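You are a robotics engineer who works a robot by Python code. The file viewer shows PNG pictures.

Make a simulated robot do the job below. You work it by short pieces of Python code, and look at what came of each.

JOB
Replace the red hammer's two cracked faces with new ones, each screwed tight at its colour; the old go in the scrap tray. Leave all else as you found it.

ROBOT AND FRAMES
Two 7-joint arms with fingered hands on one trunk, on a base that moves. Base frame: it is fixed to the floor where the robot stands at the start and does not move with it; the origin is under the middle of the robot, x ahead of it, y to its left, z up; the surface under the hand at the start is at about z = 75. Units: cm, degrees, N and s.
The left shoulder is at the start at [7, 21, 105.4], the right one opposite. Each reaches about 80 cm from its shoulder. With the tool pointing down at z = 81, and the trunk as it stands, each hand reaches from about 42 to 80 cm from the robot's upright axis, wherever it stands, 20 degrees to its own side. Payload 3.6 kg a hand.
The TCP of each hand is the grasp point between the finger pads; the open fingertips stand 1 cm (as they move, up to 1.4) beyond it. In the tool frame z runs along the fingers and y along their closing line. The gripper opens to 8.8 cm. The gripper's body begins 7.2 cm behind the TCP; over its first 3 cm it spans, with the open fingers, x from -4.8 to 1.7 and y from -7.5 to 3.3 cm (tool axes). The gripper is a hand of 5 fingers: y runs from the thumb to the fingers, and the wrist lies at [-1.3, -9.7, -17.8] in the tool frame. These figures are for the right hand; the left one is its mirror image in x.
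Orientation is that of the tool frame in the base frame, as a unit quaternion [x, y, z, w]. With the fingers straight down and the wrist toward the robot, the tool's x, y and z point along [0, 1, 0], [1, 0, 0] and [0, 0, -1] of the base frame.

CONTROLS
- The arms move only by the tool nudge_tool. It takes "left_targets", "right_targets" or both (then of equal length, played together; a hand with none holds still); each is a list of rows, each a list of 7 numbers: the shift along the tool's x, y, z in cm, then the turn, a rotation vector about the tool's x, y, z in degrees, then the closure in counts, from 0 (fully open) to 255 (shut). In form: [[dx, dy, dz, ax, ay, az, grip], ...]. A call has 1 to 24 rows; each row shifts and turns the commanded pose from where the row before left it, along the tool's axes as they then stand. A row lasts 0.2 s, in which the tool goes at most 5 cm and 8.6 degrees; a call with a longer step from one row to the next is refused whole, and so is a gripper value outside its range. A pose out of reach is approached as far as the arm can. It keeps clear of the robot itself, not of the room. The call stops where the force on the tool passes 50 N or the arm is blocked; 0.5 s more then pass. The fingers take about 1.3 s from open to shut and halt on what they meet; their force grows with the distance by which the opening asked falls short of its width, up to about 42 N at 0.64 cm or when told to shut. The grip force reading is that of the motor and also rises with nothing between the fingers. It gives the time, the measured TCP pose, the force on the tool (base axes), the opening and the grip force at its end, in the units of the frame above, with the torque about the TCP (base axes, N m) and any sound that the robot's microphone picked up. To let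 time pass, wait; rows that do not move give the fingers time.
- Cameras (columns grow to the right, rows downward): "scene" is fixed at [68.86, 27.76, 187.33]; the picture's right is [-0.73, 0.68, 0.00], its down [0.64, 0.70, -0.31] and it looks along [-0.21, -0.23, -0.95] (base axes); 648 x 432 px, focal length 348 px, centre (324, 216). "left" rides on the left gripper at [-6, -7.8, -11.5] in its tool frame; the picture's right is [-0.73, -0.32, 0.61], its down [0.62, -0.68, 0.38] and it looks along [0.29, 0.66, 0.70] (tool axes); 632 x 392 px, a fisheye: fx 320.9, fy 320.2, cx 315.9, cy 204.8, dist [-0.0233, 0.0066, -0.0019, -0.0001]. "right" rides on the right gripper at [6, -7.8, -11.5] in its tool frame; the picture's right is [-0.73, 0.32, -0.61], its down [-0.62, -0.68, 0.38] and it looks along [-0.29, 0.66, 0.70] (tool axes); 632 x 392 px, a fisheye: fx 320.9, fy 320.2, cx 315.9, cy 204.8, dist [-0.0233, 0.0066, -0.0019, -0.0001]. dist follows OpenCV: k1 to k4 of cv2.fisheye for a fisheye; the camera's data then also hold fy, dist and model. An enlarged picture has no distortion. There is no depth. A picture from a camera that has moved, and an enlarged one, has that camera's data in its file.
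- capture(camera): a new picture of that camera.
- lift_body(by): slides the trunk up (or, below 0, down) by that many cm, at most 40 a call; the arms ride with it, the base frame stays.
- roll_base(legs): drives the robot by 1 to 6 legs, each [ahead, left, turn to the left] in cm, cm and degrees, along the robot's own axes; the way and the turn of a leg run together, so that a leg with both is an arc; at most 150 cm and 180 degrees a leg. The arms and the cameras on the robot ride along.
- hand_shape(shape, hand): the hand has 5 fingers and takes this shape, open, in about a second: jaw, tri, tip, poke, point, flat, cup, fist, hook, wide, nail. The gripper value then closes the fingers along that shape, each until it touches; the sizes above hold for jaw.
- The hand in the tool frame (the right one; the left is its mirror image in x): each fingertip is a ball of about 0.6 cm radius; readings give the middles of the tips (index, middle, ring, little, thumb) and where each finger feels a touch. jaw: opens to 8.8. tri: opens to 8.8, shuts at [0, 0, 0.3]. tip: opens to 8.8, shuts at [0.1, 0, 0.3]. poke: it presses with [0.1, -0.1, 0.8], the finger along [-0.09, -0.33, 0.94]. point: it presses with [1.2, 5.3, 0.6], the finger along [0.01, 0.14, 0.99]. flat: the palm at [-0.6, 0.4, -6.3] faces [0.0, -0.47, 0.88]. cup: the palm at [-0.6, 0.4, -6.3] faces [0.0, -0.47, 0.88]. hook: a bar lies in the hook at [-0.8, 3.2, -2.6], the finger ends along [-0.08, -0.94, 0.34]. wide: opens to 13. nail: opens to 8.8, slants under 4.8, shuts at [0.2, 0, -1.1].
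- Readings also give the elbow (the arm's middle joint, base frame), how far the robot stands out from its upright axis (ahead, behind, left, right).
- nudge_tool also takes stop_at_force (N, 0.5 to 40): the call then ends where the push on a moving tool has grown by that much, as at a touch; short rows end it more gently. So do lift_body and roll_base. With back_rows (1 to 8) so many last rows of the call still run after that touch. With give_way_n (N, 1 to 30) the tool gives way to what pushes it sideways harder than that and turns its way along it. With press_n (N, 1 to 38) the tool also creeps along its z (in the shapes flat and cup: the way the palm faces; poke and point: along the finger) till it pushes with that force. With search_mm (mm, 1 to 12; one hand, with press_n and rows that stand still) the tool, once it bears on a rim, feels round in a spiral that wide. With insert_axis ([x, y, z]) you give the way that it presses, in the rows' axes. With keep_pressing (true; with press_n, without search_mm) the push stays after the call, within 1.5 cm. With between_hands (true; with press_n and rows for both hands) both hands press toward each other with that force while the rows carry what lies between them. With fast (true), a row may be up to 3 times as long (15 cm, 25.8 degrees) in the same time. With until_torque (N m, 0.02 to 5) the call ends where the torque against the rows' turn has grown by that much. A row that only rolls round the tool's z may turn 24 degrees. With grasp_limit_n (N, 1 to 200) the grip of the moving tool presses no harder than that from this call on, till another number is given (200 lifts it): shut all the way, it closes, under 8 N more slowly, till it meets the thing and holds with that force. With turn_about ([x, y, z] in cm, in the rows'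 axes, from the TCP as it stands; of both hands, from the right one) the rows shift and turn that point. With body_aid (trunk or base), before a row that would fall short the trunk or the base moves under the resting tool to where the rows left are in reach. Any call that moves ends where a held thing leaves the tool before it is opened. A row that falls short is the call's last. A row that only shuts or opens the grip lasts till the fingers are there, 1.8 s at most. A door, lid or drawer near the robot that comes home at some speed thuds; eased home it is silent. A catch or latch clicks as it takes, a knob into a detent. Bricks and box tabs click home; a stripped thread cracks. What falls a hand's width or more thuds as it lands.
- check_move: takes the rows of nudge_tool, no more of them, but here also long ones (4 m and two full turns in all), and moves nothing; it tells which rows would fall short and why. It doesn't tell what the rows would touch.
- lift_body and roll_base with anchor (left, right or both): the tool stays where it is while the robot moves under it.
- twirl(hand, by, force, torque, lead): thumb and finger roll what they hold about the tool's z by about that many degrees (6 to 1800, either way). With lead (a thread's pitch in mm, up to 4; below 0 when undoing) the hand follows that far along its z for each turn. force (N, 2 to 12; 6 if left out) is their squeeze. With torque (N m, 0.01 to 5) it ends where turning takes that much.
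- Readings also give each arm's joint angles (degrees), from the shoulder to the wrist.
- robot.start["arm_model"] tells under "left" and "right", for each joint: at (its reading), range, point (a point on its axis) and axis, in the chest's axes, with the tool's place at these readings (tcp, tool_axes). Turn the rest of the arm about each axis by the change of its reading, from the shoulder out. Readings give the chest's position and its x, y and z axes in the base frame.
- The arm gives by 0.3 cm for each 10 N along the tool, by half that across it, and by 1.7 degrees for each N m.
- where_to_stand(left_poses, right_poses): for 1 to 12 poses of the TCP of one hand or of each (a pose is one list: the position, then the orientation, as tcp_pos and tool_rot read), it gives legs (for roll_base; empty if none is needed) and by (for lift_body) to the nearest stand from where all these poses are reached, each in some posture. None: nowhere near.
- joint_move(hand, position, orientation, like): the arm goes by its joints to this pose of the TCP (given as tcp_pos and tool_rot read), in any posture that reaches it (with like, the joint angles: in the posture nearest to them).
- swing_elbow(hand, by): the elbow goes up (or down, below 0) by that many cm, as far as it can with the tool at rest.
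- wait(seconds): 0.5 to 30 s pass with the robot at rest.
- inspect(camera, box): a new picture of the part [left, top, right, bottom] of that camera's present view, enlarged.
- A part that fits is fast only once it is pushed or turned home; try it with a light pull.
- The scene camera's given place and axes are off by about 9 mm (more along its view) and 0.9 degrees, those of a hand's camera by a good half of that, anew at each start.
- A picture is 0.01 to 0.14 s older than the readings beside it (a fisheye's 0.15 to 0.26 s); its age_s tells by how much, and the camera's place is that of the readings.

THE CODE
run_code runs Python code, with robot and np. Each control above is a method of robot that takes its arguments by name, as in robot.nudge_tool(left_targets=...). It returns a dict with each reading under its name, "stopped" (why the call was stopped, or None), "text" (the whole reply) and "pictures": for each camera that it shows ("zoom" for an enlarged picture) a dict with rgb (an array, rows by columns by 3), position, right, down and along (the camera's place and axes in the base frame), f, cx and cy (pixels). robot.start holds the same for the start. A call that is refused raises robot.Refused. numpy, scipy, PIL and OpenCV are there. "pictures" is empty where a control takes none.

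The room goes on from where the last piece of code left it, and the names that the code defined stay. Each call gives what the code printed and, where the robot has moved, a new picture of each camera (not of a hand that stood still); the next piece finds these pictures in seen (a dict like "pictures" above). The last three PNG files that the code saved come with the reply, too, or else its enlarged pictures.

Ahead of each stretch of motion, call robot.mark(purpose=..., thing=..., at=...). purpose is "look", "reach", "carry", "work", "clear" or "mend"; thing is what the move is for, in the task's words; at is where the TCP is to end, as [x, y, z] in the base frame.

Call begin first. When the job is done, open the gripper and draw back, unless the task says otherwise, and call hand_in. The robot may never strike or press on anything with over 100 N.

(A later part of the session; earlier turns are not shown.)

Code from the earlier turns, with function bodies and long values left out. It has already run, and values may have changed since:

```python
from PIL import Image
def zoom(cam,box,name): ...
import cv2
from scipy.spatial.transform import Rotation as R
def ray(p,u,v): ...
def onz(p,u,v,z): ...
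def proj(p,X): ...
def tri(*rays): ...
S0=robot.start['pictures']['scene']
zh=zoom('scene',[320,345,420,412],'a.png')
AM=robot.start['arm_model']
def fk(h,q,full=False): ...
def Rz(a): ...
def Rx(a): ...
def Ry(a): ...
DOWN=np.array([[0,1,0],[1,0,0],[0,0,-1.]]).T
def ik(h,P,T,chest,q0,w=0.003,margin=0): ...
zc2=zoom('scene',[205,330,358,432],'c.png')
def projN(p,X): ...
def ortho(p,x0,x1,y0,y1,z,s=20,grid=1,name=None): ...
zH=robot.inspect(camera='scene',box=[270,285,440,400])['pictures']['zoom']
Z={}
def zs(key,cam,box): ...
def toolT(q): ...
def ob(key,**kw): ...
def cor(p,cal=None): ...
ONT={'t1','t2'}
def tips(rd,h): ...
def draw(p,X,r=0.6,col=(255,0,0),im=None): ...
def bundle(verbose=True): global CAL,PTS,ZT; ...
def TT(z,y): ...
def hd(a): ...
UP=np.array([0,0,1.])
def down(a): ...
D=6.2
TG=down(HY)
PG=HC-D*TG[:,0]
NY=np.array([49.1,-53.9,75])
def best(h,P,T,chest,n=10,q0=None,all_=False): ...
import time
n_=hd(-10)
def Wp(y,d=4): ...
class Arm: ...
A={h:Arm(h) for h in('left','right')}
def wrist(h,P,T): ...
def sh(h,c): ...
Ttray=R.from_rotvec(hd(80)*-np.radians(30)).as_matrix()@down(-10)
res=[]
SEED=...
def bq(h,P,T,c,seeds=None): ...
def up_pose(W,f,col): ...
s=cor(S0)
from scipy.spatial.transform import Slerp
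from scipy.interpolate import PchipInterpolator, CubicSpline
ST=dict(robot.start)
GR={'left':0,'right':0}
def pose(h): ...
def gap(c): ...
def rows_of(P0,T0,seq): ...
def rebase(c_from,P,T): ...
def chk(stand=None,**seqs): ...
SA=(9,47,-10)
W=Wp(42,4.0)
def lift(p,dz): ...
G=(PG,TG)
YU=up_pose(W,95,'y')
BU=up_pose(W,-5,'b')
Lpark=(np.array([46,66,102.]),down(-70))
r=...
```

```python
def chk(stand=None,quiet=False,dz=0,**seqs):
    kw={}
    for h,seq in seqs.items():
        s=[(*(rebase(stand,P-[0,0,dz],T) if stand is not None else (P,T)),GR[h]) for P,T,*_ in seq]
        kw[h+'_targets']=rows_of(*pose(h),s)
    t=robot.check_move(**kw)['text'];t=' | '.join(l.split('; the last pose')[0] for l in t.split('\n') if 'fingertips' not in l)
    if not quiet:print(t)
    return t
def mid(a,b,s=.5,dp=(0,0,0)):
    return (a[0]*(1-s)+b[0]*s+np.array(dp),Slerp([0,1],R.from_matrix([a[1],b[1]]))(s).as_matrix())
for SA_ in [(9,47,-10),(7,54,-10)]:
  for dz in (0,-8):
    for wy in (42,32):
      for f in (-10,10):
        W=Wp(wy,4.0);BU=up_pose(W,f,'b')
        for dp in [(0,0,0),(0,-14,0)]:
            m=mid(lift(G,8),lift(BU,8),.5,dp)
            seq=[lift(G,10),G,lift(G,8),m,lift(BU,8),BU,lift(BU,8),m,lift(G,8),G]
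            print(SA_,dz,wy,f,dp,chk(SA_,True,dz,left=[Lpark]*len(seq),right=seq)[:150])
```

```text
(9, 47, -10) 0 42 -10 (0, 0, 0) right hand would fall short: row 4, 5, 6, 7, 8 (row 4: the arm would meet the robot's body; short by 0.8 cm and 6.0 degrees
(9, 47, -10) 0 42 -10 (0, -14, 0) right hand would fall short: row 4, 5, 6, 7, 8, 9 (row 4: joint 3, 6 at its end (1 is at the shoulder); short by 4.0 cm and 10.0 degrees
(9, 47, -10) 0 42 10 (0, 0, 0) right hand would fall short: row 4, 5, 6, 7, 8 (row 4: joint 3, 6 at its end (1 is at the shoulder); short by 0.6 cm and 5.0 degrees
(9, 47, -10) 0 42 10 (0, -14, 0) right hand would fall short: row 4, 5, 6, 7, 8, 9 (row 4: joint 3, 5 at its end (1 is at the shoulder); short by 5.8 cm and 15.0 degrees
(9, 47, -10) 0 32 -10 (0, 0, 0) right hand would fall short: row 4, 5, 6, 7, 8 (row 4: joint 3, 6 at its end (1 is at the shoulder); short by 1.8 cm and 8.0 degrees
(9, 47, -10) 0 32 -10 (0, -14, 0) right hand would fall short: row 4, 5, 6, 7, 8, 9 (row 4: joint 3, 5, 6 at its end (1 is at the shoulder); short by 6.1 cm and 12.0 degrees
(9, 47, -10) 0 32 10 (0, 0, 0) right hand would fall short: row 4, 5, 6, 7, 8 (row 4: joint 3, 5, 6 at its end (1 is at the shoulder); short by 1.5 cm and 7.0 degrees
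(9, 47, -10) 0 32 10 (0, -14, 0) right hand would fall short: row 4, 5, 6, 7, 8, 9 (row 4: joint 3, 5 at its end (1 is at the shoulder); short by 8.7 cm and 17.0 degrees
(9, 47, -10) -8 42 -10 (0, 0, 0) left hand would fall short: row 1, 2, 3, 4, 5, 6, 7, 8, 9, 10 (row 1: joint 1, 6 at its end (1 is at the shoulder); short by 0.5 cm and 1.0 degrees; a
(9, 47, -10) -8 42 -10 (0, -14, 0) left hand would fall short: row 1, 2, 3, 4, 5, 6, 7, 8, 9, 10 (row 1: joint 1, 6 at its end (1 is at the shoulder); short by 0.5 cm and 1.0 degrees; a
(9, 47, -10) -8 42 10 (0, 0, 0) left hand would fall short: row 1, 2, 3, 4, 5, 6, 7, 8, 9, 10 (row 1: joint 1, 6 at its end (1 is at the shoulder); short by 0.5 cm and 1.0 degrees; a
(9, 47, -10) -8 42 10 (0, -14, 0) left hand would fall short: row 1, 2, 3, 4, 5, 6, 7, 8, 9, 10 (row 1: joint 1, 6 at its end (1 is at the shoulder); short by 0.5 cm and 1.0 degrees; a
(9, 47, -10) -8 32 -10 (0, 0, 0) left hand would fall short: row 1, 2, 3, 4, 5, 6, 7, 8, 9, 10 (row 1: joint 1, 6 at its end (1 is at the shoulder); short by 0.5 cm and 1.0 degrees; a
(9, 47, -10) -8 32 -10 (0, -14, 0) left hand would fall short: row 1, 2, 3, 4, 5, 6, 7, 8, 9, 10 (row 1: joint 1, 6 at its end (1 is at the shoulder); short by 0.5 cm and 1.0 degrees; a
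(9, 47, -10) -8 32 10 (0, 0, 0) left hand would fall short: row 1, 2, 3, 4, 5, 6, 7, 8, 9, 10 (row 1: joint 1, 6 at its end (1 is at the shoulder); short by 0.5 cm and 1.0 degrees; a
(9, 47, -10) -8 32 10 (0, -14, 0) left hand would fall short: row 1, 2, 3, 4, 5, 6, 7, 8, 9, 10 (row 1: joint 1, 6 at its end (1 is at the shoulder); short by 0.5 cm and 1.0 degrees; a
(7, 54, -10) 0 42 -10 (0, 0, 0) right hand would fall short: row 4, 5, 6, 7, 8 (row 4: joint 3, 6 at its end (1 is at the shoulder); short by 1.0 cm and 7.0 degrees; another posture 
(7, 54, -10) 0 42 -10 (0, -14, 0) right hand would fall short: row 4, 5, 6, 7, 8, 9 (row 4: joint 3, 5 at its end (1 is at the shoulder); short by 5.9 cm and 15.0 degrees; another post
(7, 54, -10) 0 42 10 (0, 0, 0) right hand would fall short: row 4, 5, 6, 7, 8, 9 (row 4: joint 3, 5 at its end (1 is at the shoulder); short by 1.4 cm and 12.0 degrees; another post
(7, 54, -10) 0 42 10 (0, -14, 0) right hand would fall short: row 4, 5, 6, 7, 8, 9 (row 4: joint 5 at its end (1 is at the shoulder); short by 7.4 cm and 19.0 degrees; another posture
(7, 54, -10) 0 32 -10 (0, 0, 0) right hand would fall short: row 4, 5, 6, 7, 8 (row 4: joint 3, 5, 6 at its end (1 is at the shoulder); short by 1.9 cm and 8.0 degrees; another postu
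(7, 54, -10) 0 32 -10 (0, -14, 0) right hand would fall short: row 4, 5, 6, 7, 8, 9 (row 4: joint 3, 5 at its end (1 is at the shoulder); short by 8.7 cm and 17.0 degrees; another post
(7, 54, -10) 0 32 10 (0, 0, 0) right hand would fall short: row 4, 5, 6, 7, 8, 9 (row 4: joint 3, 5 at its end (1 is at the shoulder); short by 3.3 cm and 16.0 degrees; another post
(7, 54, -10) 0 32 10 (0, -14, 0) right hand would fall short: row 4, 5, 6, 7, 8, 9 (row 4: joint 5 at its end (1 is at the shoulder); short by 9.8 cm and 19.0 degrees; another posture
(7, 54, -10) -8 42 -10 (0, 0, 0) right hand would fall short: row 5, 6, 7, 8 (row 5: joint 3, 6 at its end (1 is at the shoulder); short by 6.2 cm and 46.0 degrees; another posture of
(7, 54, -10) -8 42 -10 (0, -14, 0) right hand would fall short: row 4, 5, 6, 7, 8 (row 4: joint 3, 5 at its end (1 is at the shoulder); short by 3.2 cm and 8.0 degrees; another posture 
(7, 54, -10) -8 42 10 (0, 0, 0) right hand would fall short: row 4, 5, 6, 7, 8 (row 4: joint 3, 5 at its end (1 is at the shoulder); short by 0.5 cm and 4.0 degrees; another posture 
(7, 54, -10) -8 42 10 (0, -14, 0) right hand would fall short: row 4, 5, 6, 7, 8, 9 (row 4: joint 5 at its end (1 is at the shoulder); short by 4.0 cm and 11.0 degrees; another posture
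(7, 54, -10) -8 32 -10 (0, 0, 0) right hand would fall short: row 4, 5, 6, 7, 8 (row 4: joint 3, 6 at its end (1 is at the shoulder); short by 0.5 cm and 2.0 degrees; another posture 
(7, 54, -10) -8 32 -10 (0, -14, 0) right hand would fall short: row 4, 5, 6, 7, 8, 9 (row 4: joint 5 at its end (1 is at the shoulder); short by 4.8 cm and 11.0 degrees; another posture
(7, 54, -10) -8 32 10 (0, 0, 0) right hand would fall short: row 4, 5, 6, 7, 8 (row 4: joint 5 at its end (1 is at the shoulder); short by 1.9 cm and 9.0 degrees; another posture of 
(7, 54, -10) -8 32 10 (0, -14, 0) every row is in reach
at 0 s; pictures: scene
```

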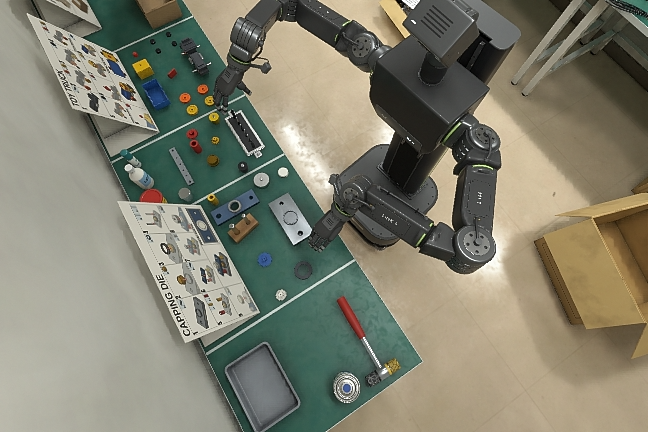

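```python
t0=time.time()
SA_=(8,50,-10)
def rot(p,M):return (p[0],M@p[1])
for wy in (40,):
  for f in (5,):
    W=Wp(wy,4.0);BU=up_pose(W,f,'b')
    for s in (.35,.6):
      for yaw in (30,55,80):
        for roll in (-30,0,30):
          for dp in [(0,-4,0)]:
            m=mid(lift(G,8),lift(BU,8),s,dp);m=(m[0],Rz(yaw)@m[1]@Rz(roll))
            seq=[lift(G,10),G,lift(G,8),m,lift(BU,8),BU,lift(BU,8),m,lift(G,8),G]
            a1=np.degrees(R.from_matrix(m[1]@TG.T).magnitude());a2=np.degrees(R.from_matrix(m[1]@BU[1].T).magnitude())
            print(s,yaw,roll,round(a1+a2),chk(SA_,True,0,left=[Lpark]*len(seq),right=seq)[:150])
print(time.time()-t0)
```

```text
0.35 30 -30 142 right hand would fall short: row 5, 6, 7, 8 (row 5: joint 5, 7 at its end (1 is at the shoulder); short by 3.1 cm and 38.0 degrees; another posture of
0.35 30 0 108 right hand would fall short: row 5, 6, 7, 8 (row 5: joint 5, 7 at its end (1 is at the shoulder); short by 4.4 cm and 46.0 degrees; another posture of
0.35 30 30 97 right hand would fall short: row 4, 5, 6, 7, 8 (row 4: joint 5 at its end (1 is at the shoulder); short by 0.6 cm and 3.0 degrees; another posture of 
0.35 55 -30 179 right hand would fall short: row 5, 6, 7, 8 (row 5: joint 5, 7 at its end (1 is at the shoulder); short by 2.2 cm and 32.0 degrees; another posture of
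0.35 55 0 140 right hand would fall short: row 5, 6, 7, 8 (row 5: joint 5, 7 at its end (1 is at the shoulder); short by 2.4 cm and 30.0 degrees; another posture of
0.35 55 30 113 right hand would fall short: row 5, 6, 7, 8 (row 5: joint 5, 7 at its end (1 is at the shoulder); short by 3.2 cm and 38.0 degrees; another posture of
0.35 80 -30 221 right hand would fall short: row 5, 6, 7, 8 (row 5: joint 5, 7 at its end (1 is at the shoulder); short by 1.7 cm and 31.0 degrees; another posture of
0.35 80 0 179 right hand would fall short: row 5, 6, 7, 8 (row 5: joint 5, 7 at its end (1 is at the shoulder); short by 1.7 cm and 27.0 degrees; another posture of
0.35 80 30 145 right hand would fall short: row 5, 6, 7, 8 (row 5: joint 5, 7 at its end (1 is at the shoulder); short by 2.0 cm and 28.0 degrees; another posture of
0.6 30 -30 140 right hand would fall short: row 5, 6, 7, 8 (row 5: joint 5, 7 at its end (1 is at the shoulder); short by 2.2 cm and 34.0 degrees; another posture of
0.6 30 0 109 right hand would fall short: row 4, 5, 6, 7, 8, 9 (row 4: joint 5 at its end (1 is at the shoulder); short by 5.6 cm and 35.0 degrees; another posture
0.6 30 30 105 right hand would fall short: row 4, 5, 6, 7, 8, 9 (row 4: joint 5 at its end (1 is at the shoulder); short by 4.9 cm and 25.0 degrees; another posture
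0.6 55 -30 177 right hand would fall short: row 5, 6, 7, 8 (row 5: joint 5, 7 at its end (1 is at the shoulder); short by 1.4 cm and 29.0 degrees; another posture of
0.6 55 0 142 right hand would fall short: row 5, 6, 7, 8 (row 5: joint 5, 7 at its end (1 is at the shoulder); short by 1.3 cm and 23.0 degrees; another posture of
0.6 55 30 124 right hand would fall short: row 5, 6, 7, 8 (row 5: joint 5, 7 at its end (1 is at the shoulder); short by 1.3 cm and 23.0 degrees; another posture of
0.6 80 -30 219 right hand would fall short: row 5, 6, 7, 8 (row 5: joint 5, 7 at its end (1 is at the shoulder); short by 1.0 cm and 27.0 degrees; another posture of
0.6 80 0 182 right hand would fall short: row 5, 6, 7, 8 (row 5: joint 5, 7 at its end (1 is at the shoulder); short by 0.9 cm and 22.0 degrees; another posture of
0.6 80 30 157 right hand would fall short: row 5, 6, 7, 8 (row 5: joint 5, 7 at its end (1 is at the shoulder); short by 0.9 cm and 22.0 degrees; another posture of
40.28789448738098
at 0 s; pictures: scene
```

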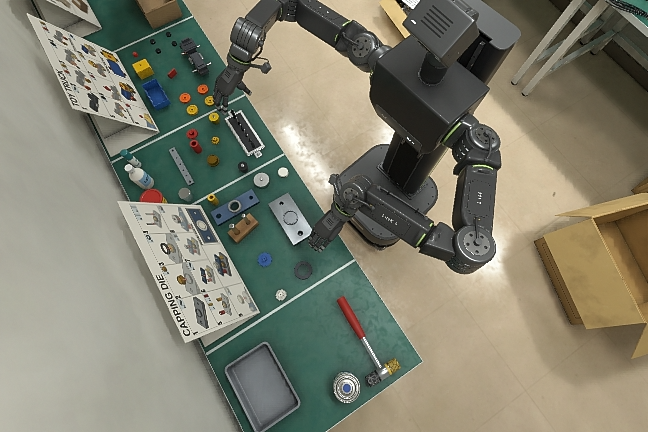

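```python
def mir(p,stand):
    M=Rz(stand[2]);o=np.array([stand[0],stand[1],0]);F=M@np.diag([1,-1,1.])@M.T
    return (F@(p[0]-o)+o,F@p[1]@np.diag([-1,1,1.]))
def chkm(stand,seq,dz=0):
    far=(np.array([stand[0],stand[1],0])+Rz(stand[2])@[45,-37.7,99],Rz(stand[2])@DOWN)
    return chk(stand,True,dz,left=[mir(p,stand) for p in seq])[:170]
for SA_ in [(8,50,-10),(8,46,-10)]:
  for wy in (42,34):
    for f in (-10,5):
        W=Wp(wy,4.0);BU=up_pose(W,f,'b');YU=up_pose(W,95,'y')
        seq=[lift(G,10),G,lift(G,8),lift(BU,8),BU,lift(BU,8),lift(G,8),G]
        print(SA_,wy,f,'GB',chkm(SA_,seq))
        seq=[lift(G,10),G,lift(G,8),lift(YU,8),YU,lift(YU,8),(W+[-6,-4,15],TT(hd(45),hd(-45))),lift(BU,8),BU,lift(BU,8),lift(G,8),G]
        print(SA_,wy,f,'GYBG',chkm(SA_,seq))
```

```text
(8, 50, -10) 42 -10 GB left hand would fall short: row 4, 5, 6, 7 (row 4: joint 3, 6 at its end (1 is at the shoulder); short by 7.1 cm and 52.0 degrees; another posture of the arm reaches the 
(8, 50, -10) 42 -10 GYBG left hand would fall short: row 7, 8, 11, 12 (row 7: joint 4, 7 at its end (1 is at the shoulder); short by 1.7 cm and 41.0 degrees; another posture of the arm reaches th
(8, 50, -10) 42 5 GB left hand would fall short: row 4, 5, 6, 7 (row 4: joint 3, 6 at its end (1 is at the shoulder); short by 6.4 cm and 51.0 degrees; another posture of the arm reaches the 
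(8, 50, -10) 42 5 GYBG left hand would fall short: row 7, 8, 11, 12 (row 7: joint 4, 7 at its end (1 is at the shoulder); short by 1.7 cm and 41.0 degrees; another posture of the arm reaches th
(8, 50, -10) 34 -10 GB left hand would fall short: row 4, 5, 6, 7 (row 4: joint 3, 6 at its end (1 is at the shoulder); short by 11.5 cm and 54.0 degrees; another posture of the arm reaches the
(8, 50, -10) 34 -10 GYBG left hand would fall short: row 7, 8, 9, 10, 11, 12 (row 7: joint 4 at its end (1 is at the shoulder); short by 1.6 cm and 40.0 degrees; another posture of the arm reache
(8, 50, -10) 34 5 GB left hand would fall short: row 4, 5, 6, 7 (row 4: joint 3, 6 at its end (1 is at the shoulder); short by 10.5 cm and 53.0 degrees; another posture of the arm reaches the
(8, 50, -10) 34 5 GYBG left hand would fall short: row 7, 8, 11, 12 (row 7: joint 4 at its end (1 is at the shoulder); short by 1.6 cm and 40.0 degrees; another posture of the arm reaches the l
(8, 46, -10) 42 -10 GB left hand would fall short: row 4, 5, 6, 7 (row 4: joint 3, 6 at its end (1 is at the shoulder); short by 6.9 cm and 50.0 degrees; another posture of the arm reaches the 
(8, 46, -10) 42 -10 GYBG left hand would fall short: row 7, 8, 11, 12 (row 7: joint 4, 7 at its end (1 is at the shoulder); short by 1.6 cm and 40.0 degrees; another posture of the arm reaches th
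(8, 46, -10) 42 5 GB left hand would fall short: row 4, 5, 6, 7 (row 4: joint 3, 6 at its end (1 is at the shoulder); short by 6.2 cm and 49.0 degrees; another posture of the arm reaches the 
(8, 46, -10) 42 5 GYBG left hand would fall short: row 7, 8, 11, 12 (row 7: joint 4, 7 at its end (1 is at the shoulder); short by 1.6 cm and 40.0 degrees; another posture of the arm reaches th
(8, 46, -10) 34 -10 GB left hand would fall short: row 4, 5, 6, 7 (row 4: joint 3, 6 at its end (1 is at the shoulder); short by 11.0 cm and 52.0 degrees; another posture of the arm reaches the
(8, 46, -10) 34 -10 GYBG left hand would fall short: row 7, 8, 9, 10, 11, 12 (row 7: joint 4 at its end (1 is at the shoulder); short by 1.9 cm and 48.0 degrees; another posture of the arm reache
(8, 46, -10) 34 5 GB left hand would fall short: row 4, 5, 6, 7 (row 4: joint 3, 6 at its end (1 is at the shoulder); short by 10.5 cm and 52.0 degrees; another posture of the arm reaches the
(8, 46, -10) 34 5 GYBG left hand would fall short: row 7, 8, 11, 12 (row 7: joint 4 at its end (1 is at the shoulder); short by 1.9 cm and 48.0 degrees; another posture of the arm reaches the l
at 0 s; pictures: scene
```

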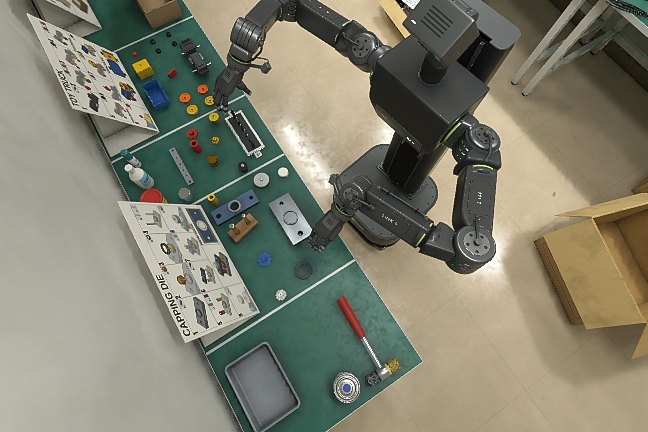

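```python
def jpath(h,qa,qb,c,n):
    out=[]
    for s in np.linspace(0,1,n+1):
        p,t,pts,_=A[h].fk(np.array(qa)*(1-s)+np.array(qb)*s);C=Rz(c[3]);out.append((C@p+c[:3],C@t))
    return out
def arc(seq):return round(sum(np.degrees(R.from_matrix(a[1].T@b[1]).magnitude()) for a,b in zip(seq,seq[1:])))
c=(8,50,105.4,-10);SA_=(8,50,-10)
W=Wp(42,4);BU=up_pose(W,0,'b');YU=up_pose(W,95,'y')
qG=[A['right'].solve(*lift(G,8),c,s)[0] for s in SEED['right'][:2]]
qB=[A['right'].solve(*lift(BU,8),c,s)[0] for s in SEED['right'][2:]]
print(np.round(qG),np.round(qB))
for i in (0,1):
    for j in (0,1):
        p=jpath('right',qG[i],qB[j],c,6);print(i,j,arc(p))
        for P,T in p:print('   ',P.round(0),'z',T[:,2].round(1),'y',T[:,1].round(1))
        pp=p[1:-1]
        for mode in ('asis','straight'):
            if mode=='straight':pp=[(p[0][0]+(p[-1][0]-p[0][0])*k/6+[0,0,2],p[k][1]) for k in range(1,6)]
            seq=[lift(G,10),G,lift(G,8)]+pp+[lift(BU,8),BU,lift(BU,8)]+pp[::-1]+[lift(G,8),G]
            print(mode,chkm(SA_,seq) if i else chk(SA_,True,left=[Lpark]*len(seq),right=seq)[:170])
```

```text
[[ 111.    8. -121.   94. -111.   61.  -82.]
 [ 110.    8. -120.   94.   69.  -61.   97.]] [[   0.   19.  -38.  113.   58.   39.  -56.]
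 [   4.   24.  -44.  113. -115.  -45.  119.]]
0 0 279
    [63. 43. 85.] z [-0. -0. -1.] y [ 1.  -0.2  0. ]
    [47. 55. 79.] z [-0.6  0.5 -0.7] y [ 0.7 -0.2 -0.7]
    [37. 63. 86.] z [-0.7  0.7  0.1] y [ 0.   0.1 -1. ]
    [36. 64. 97.] z [-0.2  0.7  0.7] y [-0.6  0.5 -0.6]
    [ 44.  58. 103.] z [0.4 0.4 0.8] y [-0.8  0.6  0.1]
    [52. 47. 99.] z [0.9 0.1 0.5] y [-0.5  0.4  0.8]
    [55. 36. 88.] z [ 1. -0. -0.] y [-0. -0.  1.]
asis every row is in reach
straight right hand would fall short: row 5, 6, 7, 8, 9, 10, 11, 12, 13, 14, 15, 16 (row 5: joint 3, 6 at its end (1 is at the shoulder); short by 0.9 cm and 25.0 degrees; another
0 1 309
    [63. 43. 85.] z [-0. -0. -1.] y [ 1.  -0.2  0. ]
    [56. 58. 82.] z [-0.1  0.7 -0.7] y [ 0.8 -0.3 -0.5]
    [53. 65. 86.] z [0.  1.  0.1] y [ 0.3  0.1 -0.9]
    [53. 64. 92.] z [0.5 0.7 0.5] y [-0.2  0.6 -0.7]
    [56. 58. 94.] z [0.8 0.3 0.4] y [-0.4  0.9  0. ]
    [57. 48. 92.] z [1.  0.1 0.1] y [-0.2  0.6  0.7]
    [55. 36. 88.] z [ 1. -0. -0.] y [-0. -0.  1.]
asis right hand would fall short: row 16, 17 (row 16: joint 3 at its end (1 is at the shoulder); short by 0.6 cm and 4.0 degrees; another posture of the arm reaches the last p
straight every row is in reach
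1 0 206
    [63. 43. 85.] z [-0. -0. -1.] y [ 1.  -0.2  0. ]
    [55. 56. 80.] z [-0.2  0.2 -1. ] y [ 0.9  0.4 -0.1]
    [49. 64. 83.] z [-0.2  0.5 -0.8] y [0.7 0.7 0.2]
    [49. 67. 88.] z [-0.1  0.8 -0.6] y [0.5 0.5 0.7]
    [52. 62. 93.] z [ 0.3  0.9 -0.3] y [0.3 0.1 0.9]
    [56. 51. 92.] z [ 0.8  0.6 -0. ] y [ 0.1 -0.1  1. ]
    [55. 36. 88.] z [ 1. -0. -0.] y [-0. -0.  1.]
asis every row is in reach
straight left hand would fall short: row 9, 10, 11 (row 9: the arm would meet the robot's body; short by 0.5 cm and 7.0 degrees; another posture of the arm reaches the last pose; 
1 1 122
    [63. 43. 85.] z [-0. -0. -1.] y [ 1.  -0.2  0. ]
    [63. 51. 82.] z [ 0.2  0.2 -1. ] y [1.  0.  0.2]
    [63. 56. 84.] z [ 0.4  0.4 -0.8] y [0.9 0.  0.4]
    [64. 55. 87.] z [ 0.6  0.5 -0.6] y [ 0.7 -0.1  0.7]
    [63. 49. 90.] z [ 0.8  0.4 -0.3] y [ 0.5 -0.3  0.8]
    [60. 42. 90.] z [ 1.   0.2 -0.1] y [ 0.2 -0.2  0.9]
    [55. 36. 88.] z [ 1. -0. -0.] y [-0. -0.  1.]
asis every row is in reach
straight every row is in reach
at 0 s; pictures: scene
```

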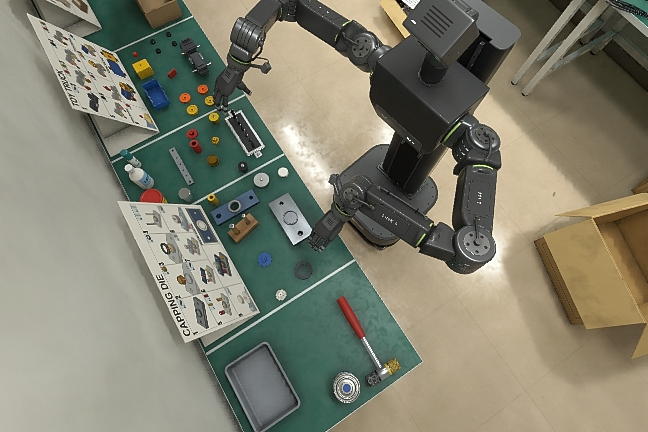

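```python
def upd(r,show=True):
    global ST
    ST={**ST,**{k:v for k,v in r.items() if k not in('pictures',)}}
    if show:
        print('t',r.get('time'),'stopped:',r.get('stopped'))
        known=set(robot.start.keys())
        for k,v in r.items():
            if k not in known:print('  ',k,v)
        for h in('left','right'):
            print(' ',h,np.array(r[h+'_tcp_pos']),'F',r[h+'_force'],'M',r[h+'_ft_torque'],'gap',r[h+'_finger_gap'],'gf',r[h+'_finger_force'],'q',np.round(r[h+'_joint angles']).astype(int).tolist())
    return r
robot.mark(purpose='reach',thing='red hammer',at=[float(v) for v in PG])
r=upd(robot.roll_base(legs=[[6,48.5,-10]]))
print(r['text'])
```

```text
t 3.3 stopped: None
  left [61.77 46.88 91.23] F [0.3, 0.5, 0.1] M [-0.02, 0.04, 0.02] gap 8.76 gf 0.0 q [101, 38, -96, 118, 62, -81, 82]
  right [47.82  2.28 98.94] F [-1.3, -0.1, 0.2] M [0.01, 0.02, 0.01] gap 8.76 gf 0.0 q [55, 86, -30, 119, -100, 81, -148]
time: 3.3
left_tcp_pos: [61.77, 46.88, 91.23]
left_tool_rot: [0.767, 0.642, 0.0, -0.001]
left_force: [0.3, 0.5, 0.1]
left_ft_torque: [-0.02, 0.04, 0.02]
left_finger_gap: 8.76
left_finger_force: 0.0
left_shape: jaw
left_fingertips: [[-0.56, 4.98, 0.16], [0.93, 5.04, 0.27], [2.25, 5.0, -0.07], [3.62, 4.77, -1.57], [-0.01, -5.02, 0.12]]
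left_joint angles: [101.3, 38.5, -95.6, 117.6, 61.8, -81.0, 82.5]
left_elbow: [48.69, 79.03, 110.27]
right_tcp_pos: [47.82, 2.28, 98.94]
right_tool_rot: [0.767, 0.642, 0.0, -0.001]
right_force: [-1.3, -0.1, 0.2]
right_ft_torque: [0.01, 0.02, 0.01]
right_finger_gap: 8.76
right_finger_force: 0.0
right_shape: jaw
right_fingertips: [[0.52, 4.9, 0.21], [-0.88, 4.97, 0.26], [-2.34, 4.92, 0.02], [-3.55, 4.85, -1.58], [-0.08, -5.02, 0.05]]
right_joint angles: [54.7, 86.2, -30.5, 119.4, -99.5, 80.7, -148.2]
right_elbow: [12.21, -5.29, 105.39]
trunk travel left (down, up): [-59.0, 35.0]
robot x, y, heading: [10.37, 47.13, -9.9]
stands out: [57.3, 26.7, 44.1, 58.2]
chest position: [10.36, 47.12, 105.39]
chest axes: [[0.9843, -0.1766, -0.0024], [0.1766, 0.9843, 0.0005], [0.0023, -0.0009, 1.0]]
at 3 s; pictures: scene, right, left
```

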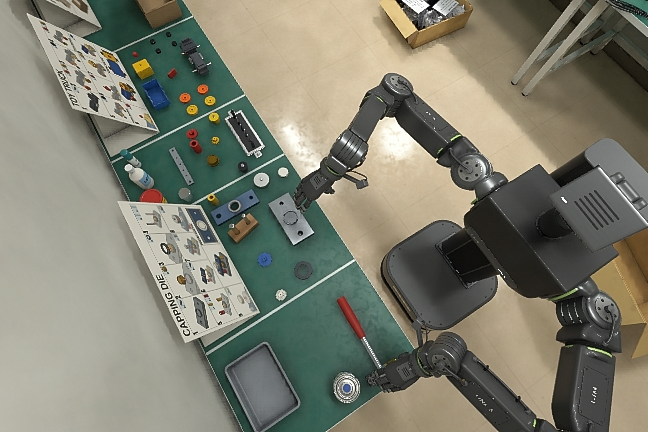

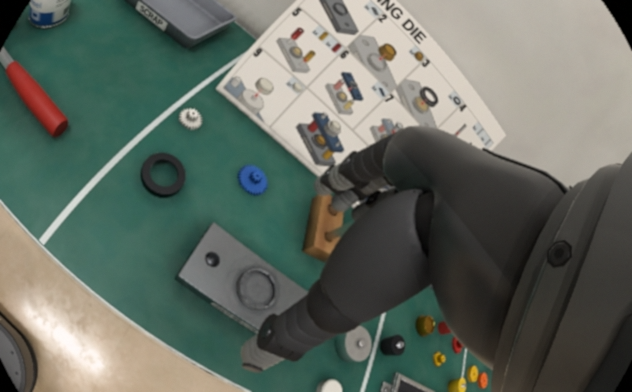

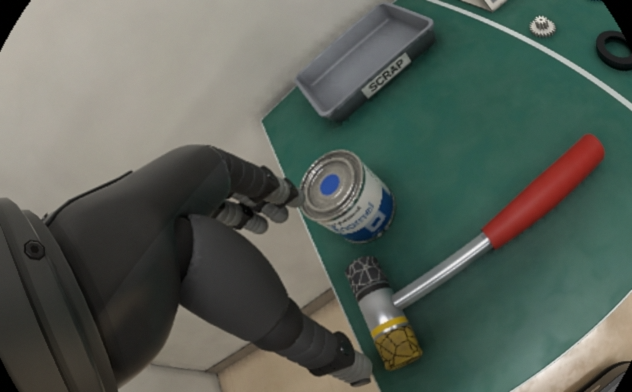

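```python
def zs(key,cam,box):
    p=robot.inspect(camera=cam,box=box)['pictures']['zoom'];p['cam']=cam
    if cam!='scene':p['P'],p['T']=pose(cam)
    Z[key]=p;return p['rgb']
def full(cam):
    p=dict(robot.capture(camera=cam)['pictures'][cam]);p['cam']=cam
    if cam!='scene':p['P'],p['T']=pose(cam)
    return p
def sv(name,*ims,v=False):
    if v:
        w=max(i.shape[1] for i in ims);im=np.vstack([np.pad(i,((0,0),(0,w-i.shape[1]),(0,0))) for i in ims])
    else:
        h=max(i.shape[0] for i in ims);im=np.hstack([np.pad(i,((0,h-i.shape[0]),(0,0),(0,0))) for i in ims])
    Image.fromarray(im).save(name)
sv('a.png',zs('l5','left',[290,140,520,385]),zs('l6','left',[380,0,625,260]))
sv('b.png',zs('r5','right',[20,60,290,300]),zs('l7','left',[280,0,450,140]))
L1=full('left');R1=full('right')
sv('c.png',ortho(cor(L1),50,74,20,56,ZT+1.7,30,2))
```

```text
at 3 s; pictures: a.png, b.png, c.png
```

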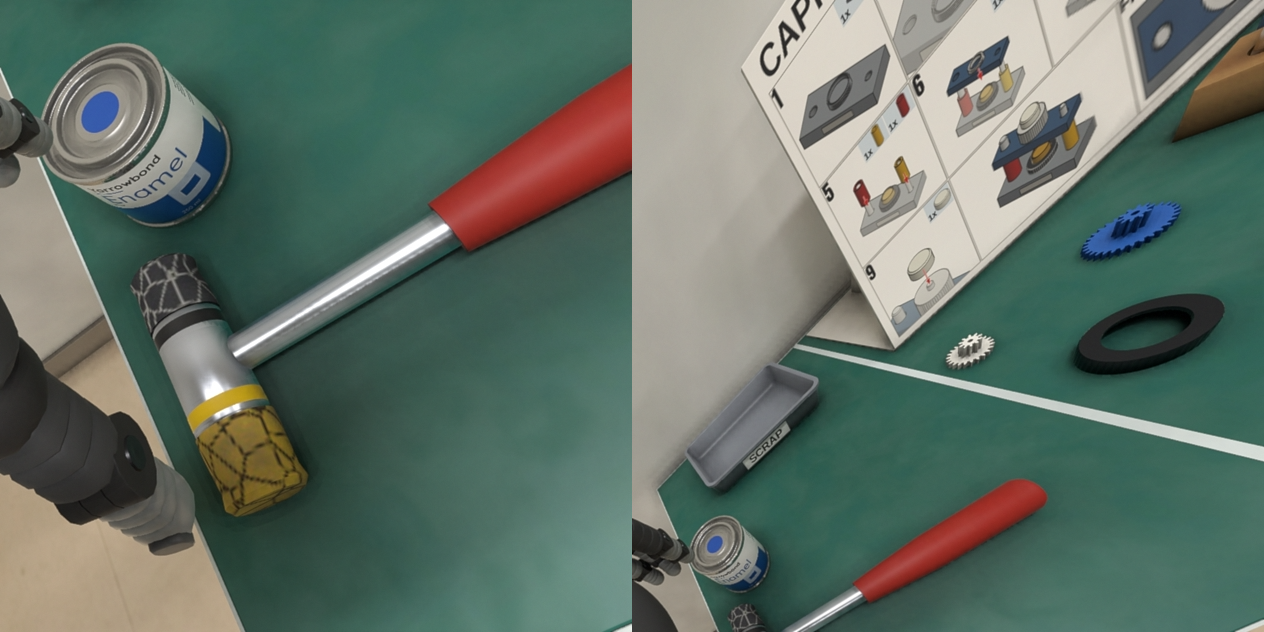

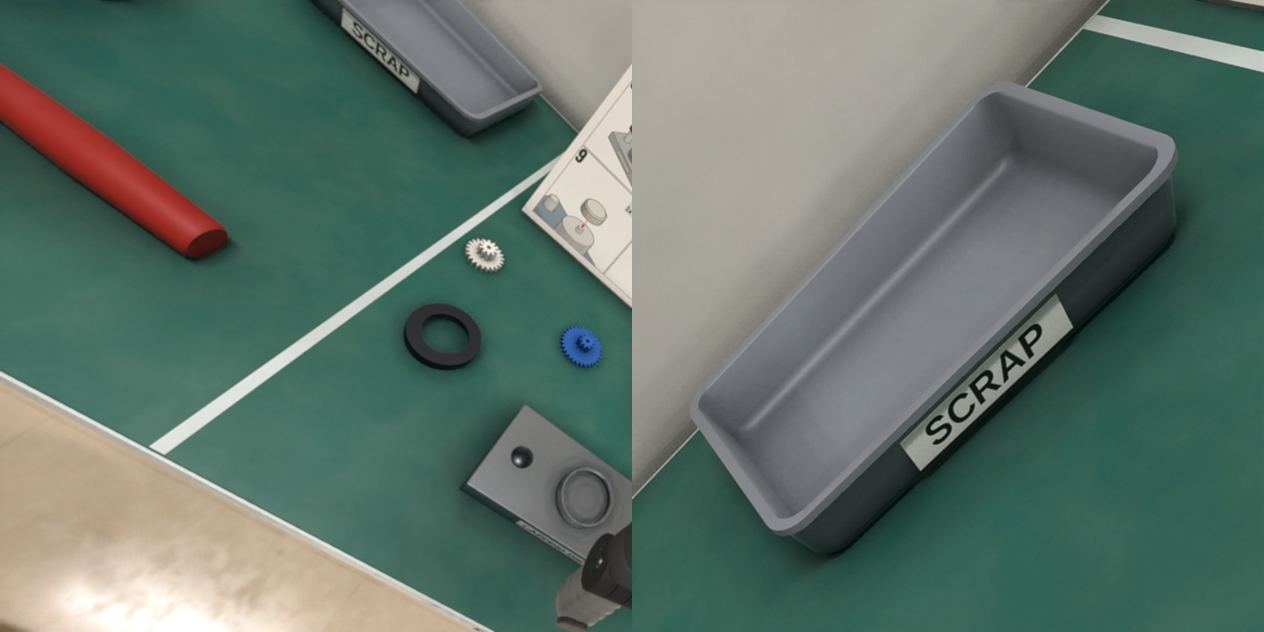

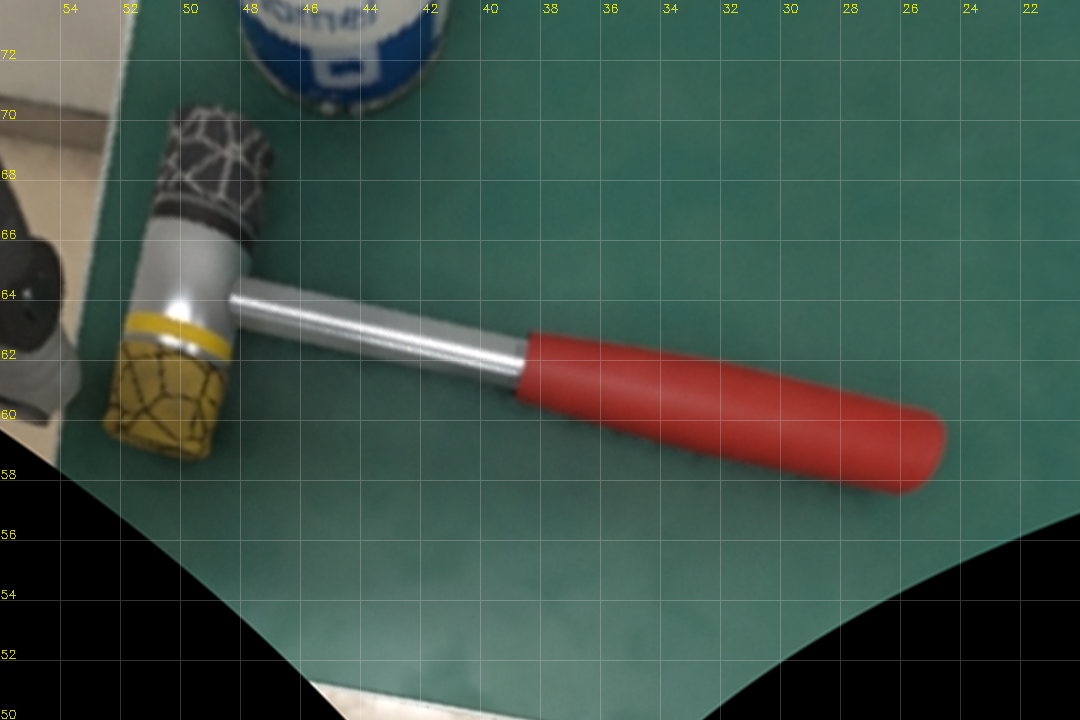

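```python
zh['cam']='scene';Z['zh']=zh;zc2['cam']='scene';Z['zc2']=zc2
ob('zh',tin=(176,279));ob('l5',tin=(100,112));ob('l6',wg=(337,345),bg=(498,217),card=(264,346))
ob('l7',t4=(460,22));ob('zc2',t4=(3,104));ONT.add('t4')
ob('r5',t1=(158,450),wg=(487,247),bg=(585,342),ring=(442,333),hB=(521,457),cFL=(526,406),card=(523,210))
bundle();print(PTS['tin'],PTS['t1'],PTS['t4'],PTS['bs'])
sv('a.png',ortho(cor(zH),54,72,20,56,ZT+1.68,30,2),ortho(cor(L1),54,72,20,56,ZT+1.68,30,2),v=True)
for a,b in [((262,57),(1172-632,148)),((400,312),(782-632,525)),((88,170),(1000-632,87))]:print('tray rim',tri(ray(cor(zc2),*a),ray(cor(Z['l7']),*b)))
def chest():
    c=ST['chest position'];ax=np.array(ST['chest axes']);return (c[0],c[1],c[2],ST['robot x, y, heading'][2])
c=chest();qa=ST['right_joint angles']
qb=A['right'].solve(*lift(G,10),c,SEED['right'][1])[0];print(qb)
for P,T in jpath('right',qa,qb,c,10):print(P.round(0),T[:,2].round(1))
```

```text
{'scene': array([ 0.17,  0.68,  1.4 ,  0.36, -0.08,  0.79]), 'left': array([-0.27,  0.13, -0.24, -0.17, -0.3 ,  0.37]), 'right': array([-0.66, -0.21, -0.34, -0.05, -0.4 , -0.08])} 74.91384704370434 sd [0.4  0.37 0.22 0.2  0.22 0.1  0.1  0.1  0.09 0.17 0.16 0.1  0.1  0.12 0.11 0.2  0.16 0.11 0.14]
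rms 0.6493115403879062 [('s1', 'cFL', array([-3.1, -0.6])), ('r1', 'cFL', array([-2.6,  1.5])), ('r5', 'ring', array([2.3, 1. ]))]
[74.5  44.65 82.15] [46.7  19.38 74.91] [100.52  10.13  74.91] [ 53.68 -30.88  78.48]
tray rim (array([84.03, 20.29, 78.93]), [0.19, 0.19])
tray rim (array([87.41, 39.15, 78.83]), [0.13, 0.13])
tray rim (array([97.53, 17.76, 78.37]), [0.38, 0.38])
[ 115.7     4.05 -120.79   97.09   73.27  -62.05  102.07]
[48.  2. 99.] [ 0. -0. -1.]
[ 52.  15. 100.] [ 0.   0.6 -0.8]
[ 54.  24. 106.] [ 0.   1.  -0.2]
[ 57.  31. 111.] [0.1 0.9 0.4]
[ 61.  35. 115.] [0.4 0.7 0.6]
[ 65.  39. 114.] [0.8 0.4 0.5]
[ 68.  43. 110.] [1.  0.3 0. ]
[ 69.  47. 103.] [ 0.8  0.2 -0.5]
[67. 48. 96.] [ 0.5  0.1 -0.8]
[65. 47. 90.] [ 0.2  0.1 -1. ]
[63. 43. 87.] [-0. -0. -1.]
at 3 s; pictures: a.png
```

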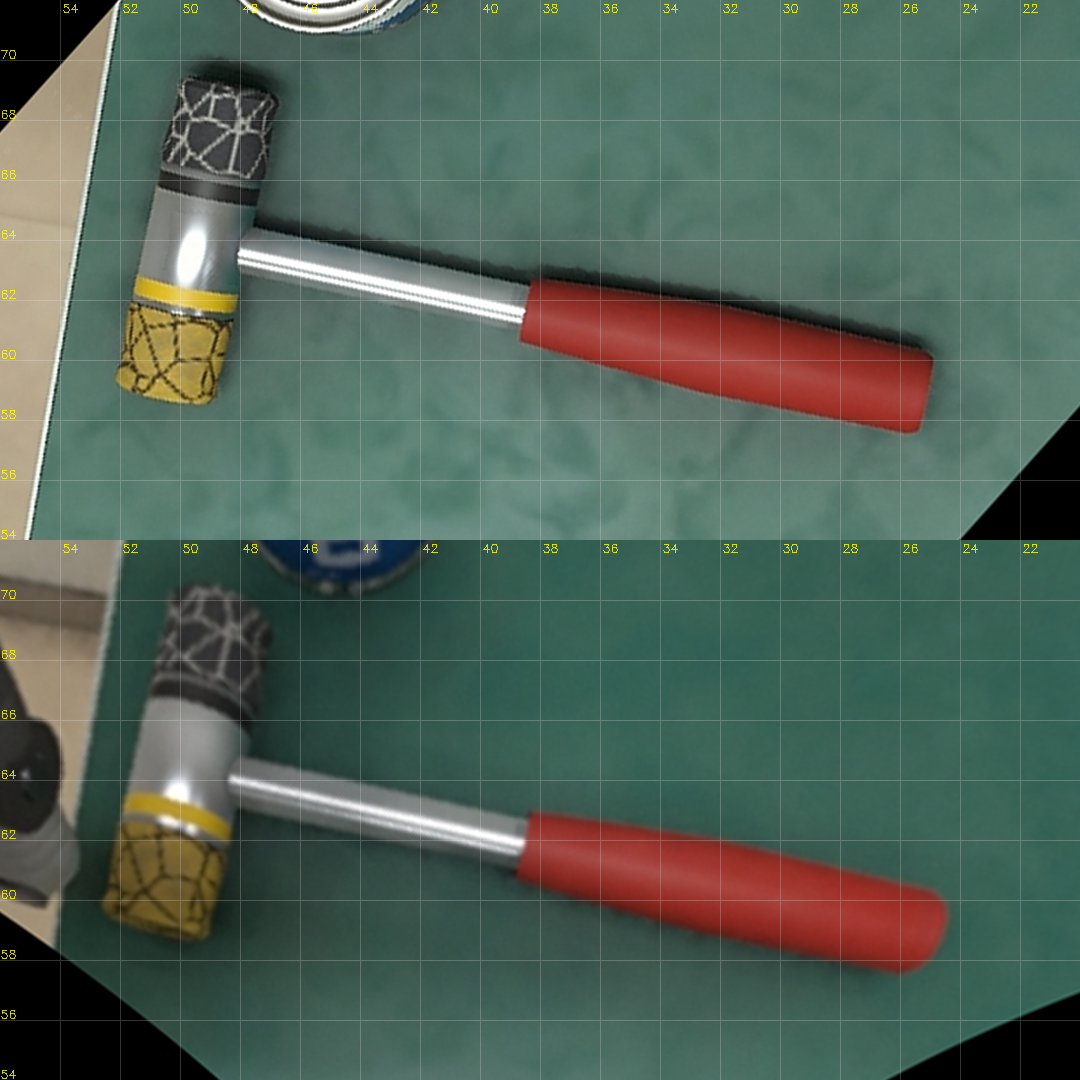

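```python
def dense(h,wps,N=240):
    P0,T0=pose(h);pts=[(P0,T0,GR[h])]
    for w in wps:pts.append((np.array(w[0],float),w[1],w[2] if len(w)>2 and w[2] is not None else pts[-1][2]))
    d=[max(np.linalg.norm(b[0]-a[0])/4.5,np.degrees(R.from_matrix(a[1].T@b[1]).magnitude())/8,abs(b[2]-a[2])/40,.2) for a,b in zip(pts,pts[1:])]
    u=np.r_[0,np.cumsum(d)];s=np.linspace(0,u[-1],N)
    P=PchipInterpolator(u,[p[0] for p in pts])(s) if len(pts)>2 else pts[0][0]+np.outer(s/u[-1],pts[1][0]-pts[0][0])
    Q=R.from_matrix([p[1] for p in pts]).as_quat()
    for i in range(1,len(Q)):
        if Q[i]@Q[i-1]<0:Q[i]*=-1
    Rr=R.from_quat(PchipInterpolator(u,Q)(s)) if len(pts)>2 else Slerp(u,R.from_quat(Q))(np.clip(s,0,u[-1]))
    g=np.interp(s,u,[p[2] for p in pts])
    step=np.maximum.reduce([np.linalg.norm(np.diff(P,axis=0),axis=1)/4.5,np.degrees((Rr[:-1].inv()*Rr[1:]).magnitude())/8,np.abs(np.diff(g))/45,np.full(N-1,1e-6)])
    return P,Rr,g,np.r_[0,np.cumsum(step)]
def plan(left=None,right=None,speed=1.,n=None):
    Dn={h:dense(h,w) for h,w in(('left',left),('right',right)) if w}
    L=max(d[3][-1] for d in Dn.values())
    if n is None:n=max(2,int(np.ceil(L/speed+1)))
    w=np.ones(n)
    if n>2:w[0]=w[-1]=.5
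    fr=np.cumsum(w)/w.sum();out={}
    for h,(P,Rr,g,cs) in Dn.items():
        idx=np.interp(fr*cs[-1],cs,np.arange(len(cs)));sl=Slerp(np.arange(len(cs)),Rr)
        out[h]=[(np.array([np.interp(i,np.arange(len(cs)),P[:,k]) for k in range(3)]),sl(i).as_matrix(),np.interp(i,np.arange(len(cs)),g)) for i in idx]
    return out
def run(pl,show=True,check=True,**kw):
    rows={h:rows_of(*pose(h),s) for h,s in pl.items()};n=len(next(iter(rows.values())))
    for i in range(0,n,24):
        a={h+'_targets':r[i:i+24] for h,r in rows.items()}
        if check:
            t=robot.check_move(**a)['text']
            if 'every row is in reach' not in t:print(t);raise RuntimeError('not in reach')
        r=upd(robot.nudge_tool(**a,**kw),show and i+24>=n)
        for h in rows:GR[h]=rows[h][min(i+23,n-1)][6]
        if r['stopped']:
            print('STOPPED',r['stopped']);break
    return r
def go(left=None,right=None,speed=1.,n=None,show=True,check=True,**kw):return run(plan(left,right,speed,n),show,check,**kw)
HC=np.array([64.2,49.7,76.65]);HY=-11.9;TG=down(HY);D=6.4;PG=HC-D*TG[:,0];G=(PG,TG)
Lpark=(np.array([52,66,98.]),down(-65))
robot.mark(purpose='reach',thing='cracked yellow face',at=Lpark[0].tolist())
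go(left=[Lpark])
r=upd(robot.hand_shape(shape='tip',hand='left'));print(r['left_fingertips'])
robot.mark(purpose='reach',thing='red hammer',at=PG.tolist())
r=upd(robot.joint_move(hand='right',position=(PG+[0,0,10]).tolist(),orientation=R.from_matrix(TG).as_quat().tolist(),like=[112,6,-121,97,70,-62,100]))
```

```text
t 6.0 stopped: None
   left joints allow a turn about the tool's z of [40.0, -50.0]
  left [51.92 66.05 98.13] F [-0.3, -0.6, -0.3] M [0.01, -0.02, 0.03] gap 8.76 gf 0.0 q [114, 88, -93, 129, 112, -70, -12]
  right [47.81  2.32 98.96] F [-0.2, 0.0, 0.2] M [0.02, 0.02, 0.0] gap 8.76 gf 0.0 q [55, 86, -30, 119, -100, 81, -148]
t 6.9 stopped: None
  left [51.87 66.02 98.18] F [0.4, -0.3, 0.4] M [-0.03, 0.06, 0.03] gap 8.61 gf 0.1 q [114, 87, -92, 129, 112, -70, -11]
  right [47.8   2.32 98.96] F [1.1, 0.2, -0.9] M [-0.01, 0.02, -0.04] gap 8.76 gf 0.2 q [55, 86, -30, 119, -100, 81, -148]
[[0.06, 4.76, 0.2], [0.74, -0.16, -3.47], [2.14, -0.7, -4.24], [2.97, -0.72, -4.84], [-0.01, -5.02, 0.12]]
t 11.6 stopped: None
  left [51.91 66.1  98.15] F [0.0, -1.2, 0.4] M [-0.01, -0.03, 0.02] gap 8.61 gf 0.2 q [110, 87, -88, 129, 112, -70, -11]
  right [62.88 43.43 86.67] F [0.4, 0.1, 1.2] M [-0.01, -0.02, -0.02] gap 8.77 gf 0.1 q [112, 6, -116, 98, 70, -67, 100]
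at 12 s; pictures: scene, right, left
```

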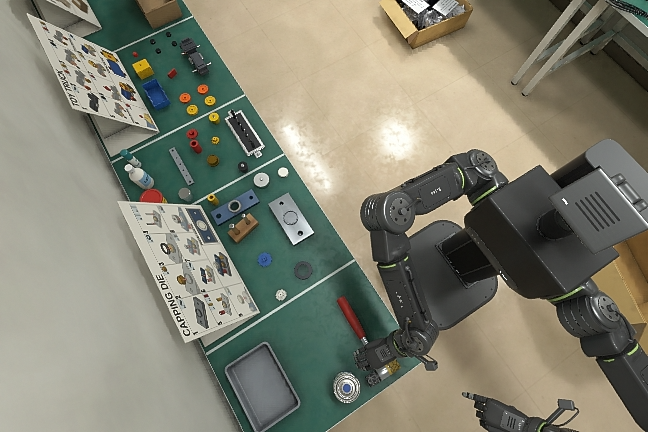

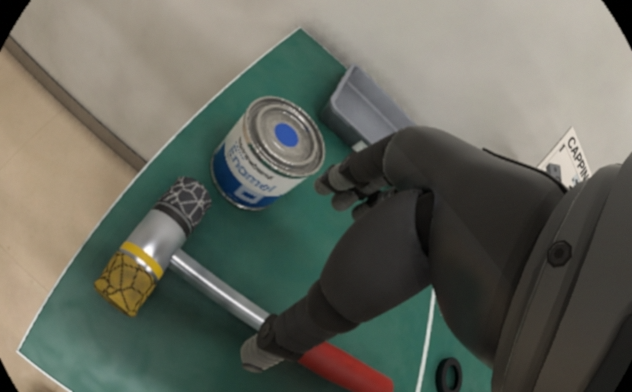

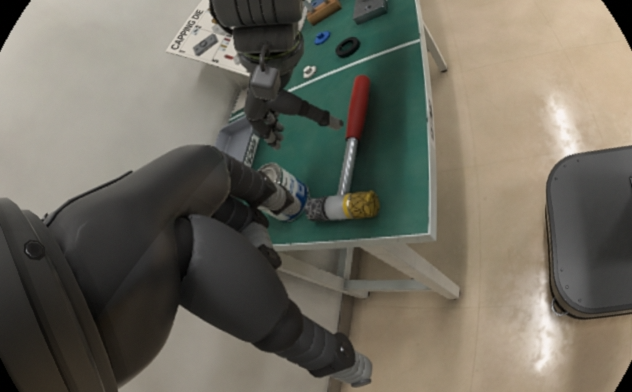

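```python
def circ(C,a,r,n=48):
    a=np.array(a,float);a/=np.linalg.norm(a);u=np.cross(a,[.3,.5,.8]);u/=np.linalg.norm(u);v=np.cross(a,u);t=np.linspace(0,2*np.pi,n)
    return np.array(C)+r*(np.outer(np.cos(t),u)+np.outer(np.sin(t),v))
def poly(im,p,X,col=(255,0,255)):
    uv=projN(p,X);cv2.polylines(im,[np.round(uv*16).astype(np.int32)],False,col,1,cv2.LINE_AA,4);return im
def cyl(im,p,A_,B_,r,col=(255,0,255),ends=True):
    A_=np.array(A_);B_=np.array(B_);a=(B_-A_)/np.linalg.norm(B_-A_)
    if ends:poly(im,p,circ(A_,a,r),col);poly(im,p,circ(B_,a,r),col)
    v=p['position']-A_;v=v-a*(v@a);d=np.linalg.norm(v);v/=d;s=np.cross(a,v);ca=r/d;sa=np.sqrt(max(0,1-ca*ca))
    for sg in(1,-1):
        o=r*(ca*v+sg*sa*s);poly(im,p,np.linspace(A_+o,B_+o,12),col)
    return im
RH=1.7;HL=2.2;FL=2.8;RS=.75
def hammer(p,C,ax,hx,im=None,faces=(1,-1)):
    p=cor(p);im=p['rgb'].copy() if im is None else im
    cyl(im,p,C-ax*HL,C+ax*HL,RH)
    for s in faces:cyl(im,p,C+s*ax*HL,C+s*ax*(HL+FL),RH,(0,255,255))
    cyl(im,p,C-hx*1.7,C-hx*11.4,RS)
    return im
zs('r6','right',[70,150,300,380]);zs('l8','left',[280,110,410,240]);zs('r7','right',[0,80,330,392])
sv('a.png',hammer(Z['r6'],HC,TG[:,1],TG[:,0]),hammer(Z['l8'],HC,TG[:,1],TG[:,0]))
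sv('b.png',hammer(Z['l5'],HC,TG[:,1],TG[:,0]),hammer(Z['zh'],HC,TG[:,1],TG[:,0]))
sv('c.png',Z['r7']['rgb'],zs('l9','left',[290,20,480,260]))
```

```text
at 12 s; pictures: a.png, b.png, c.png
```

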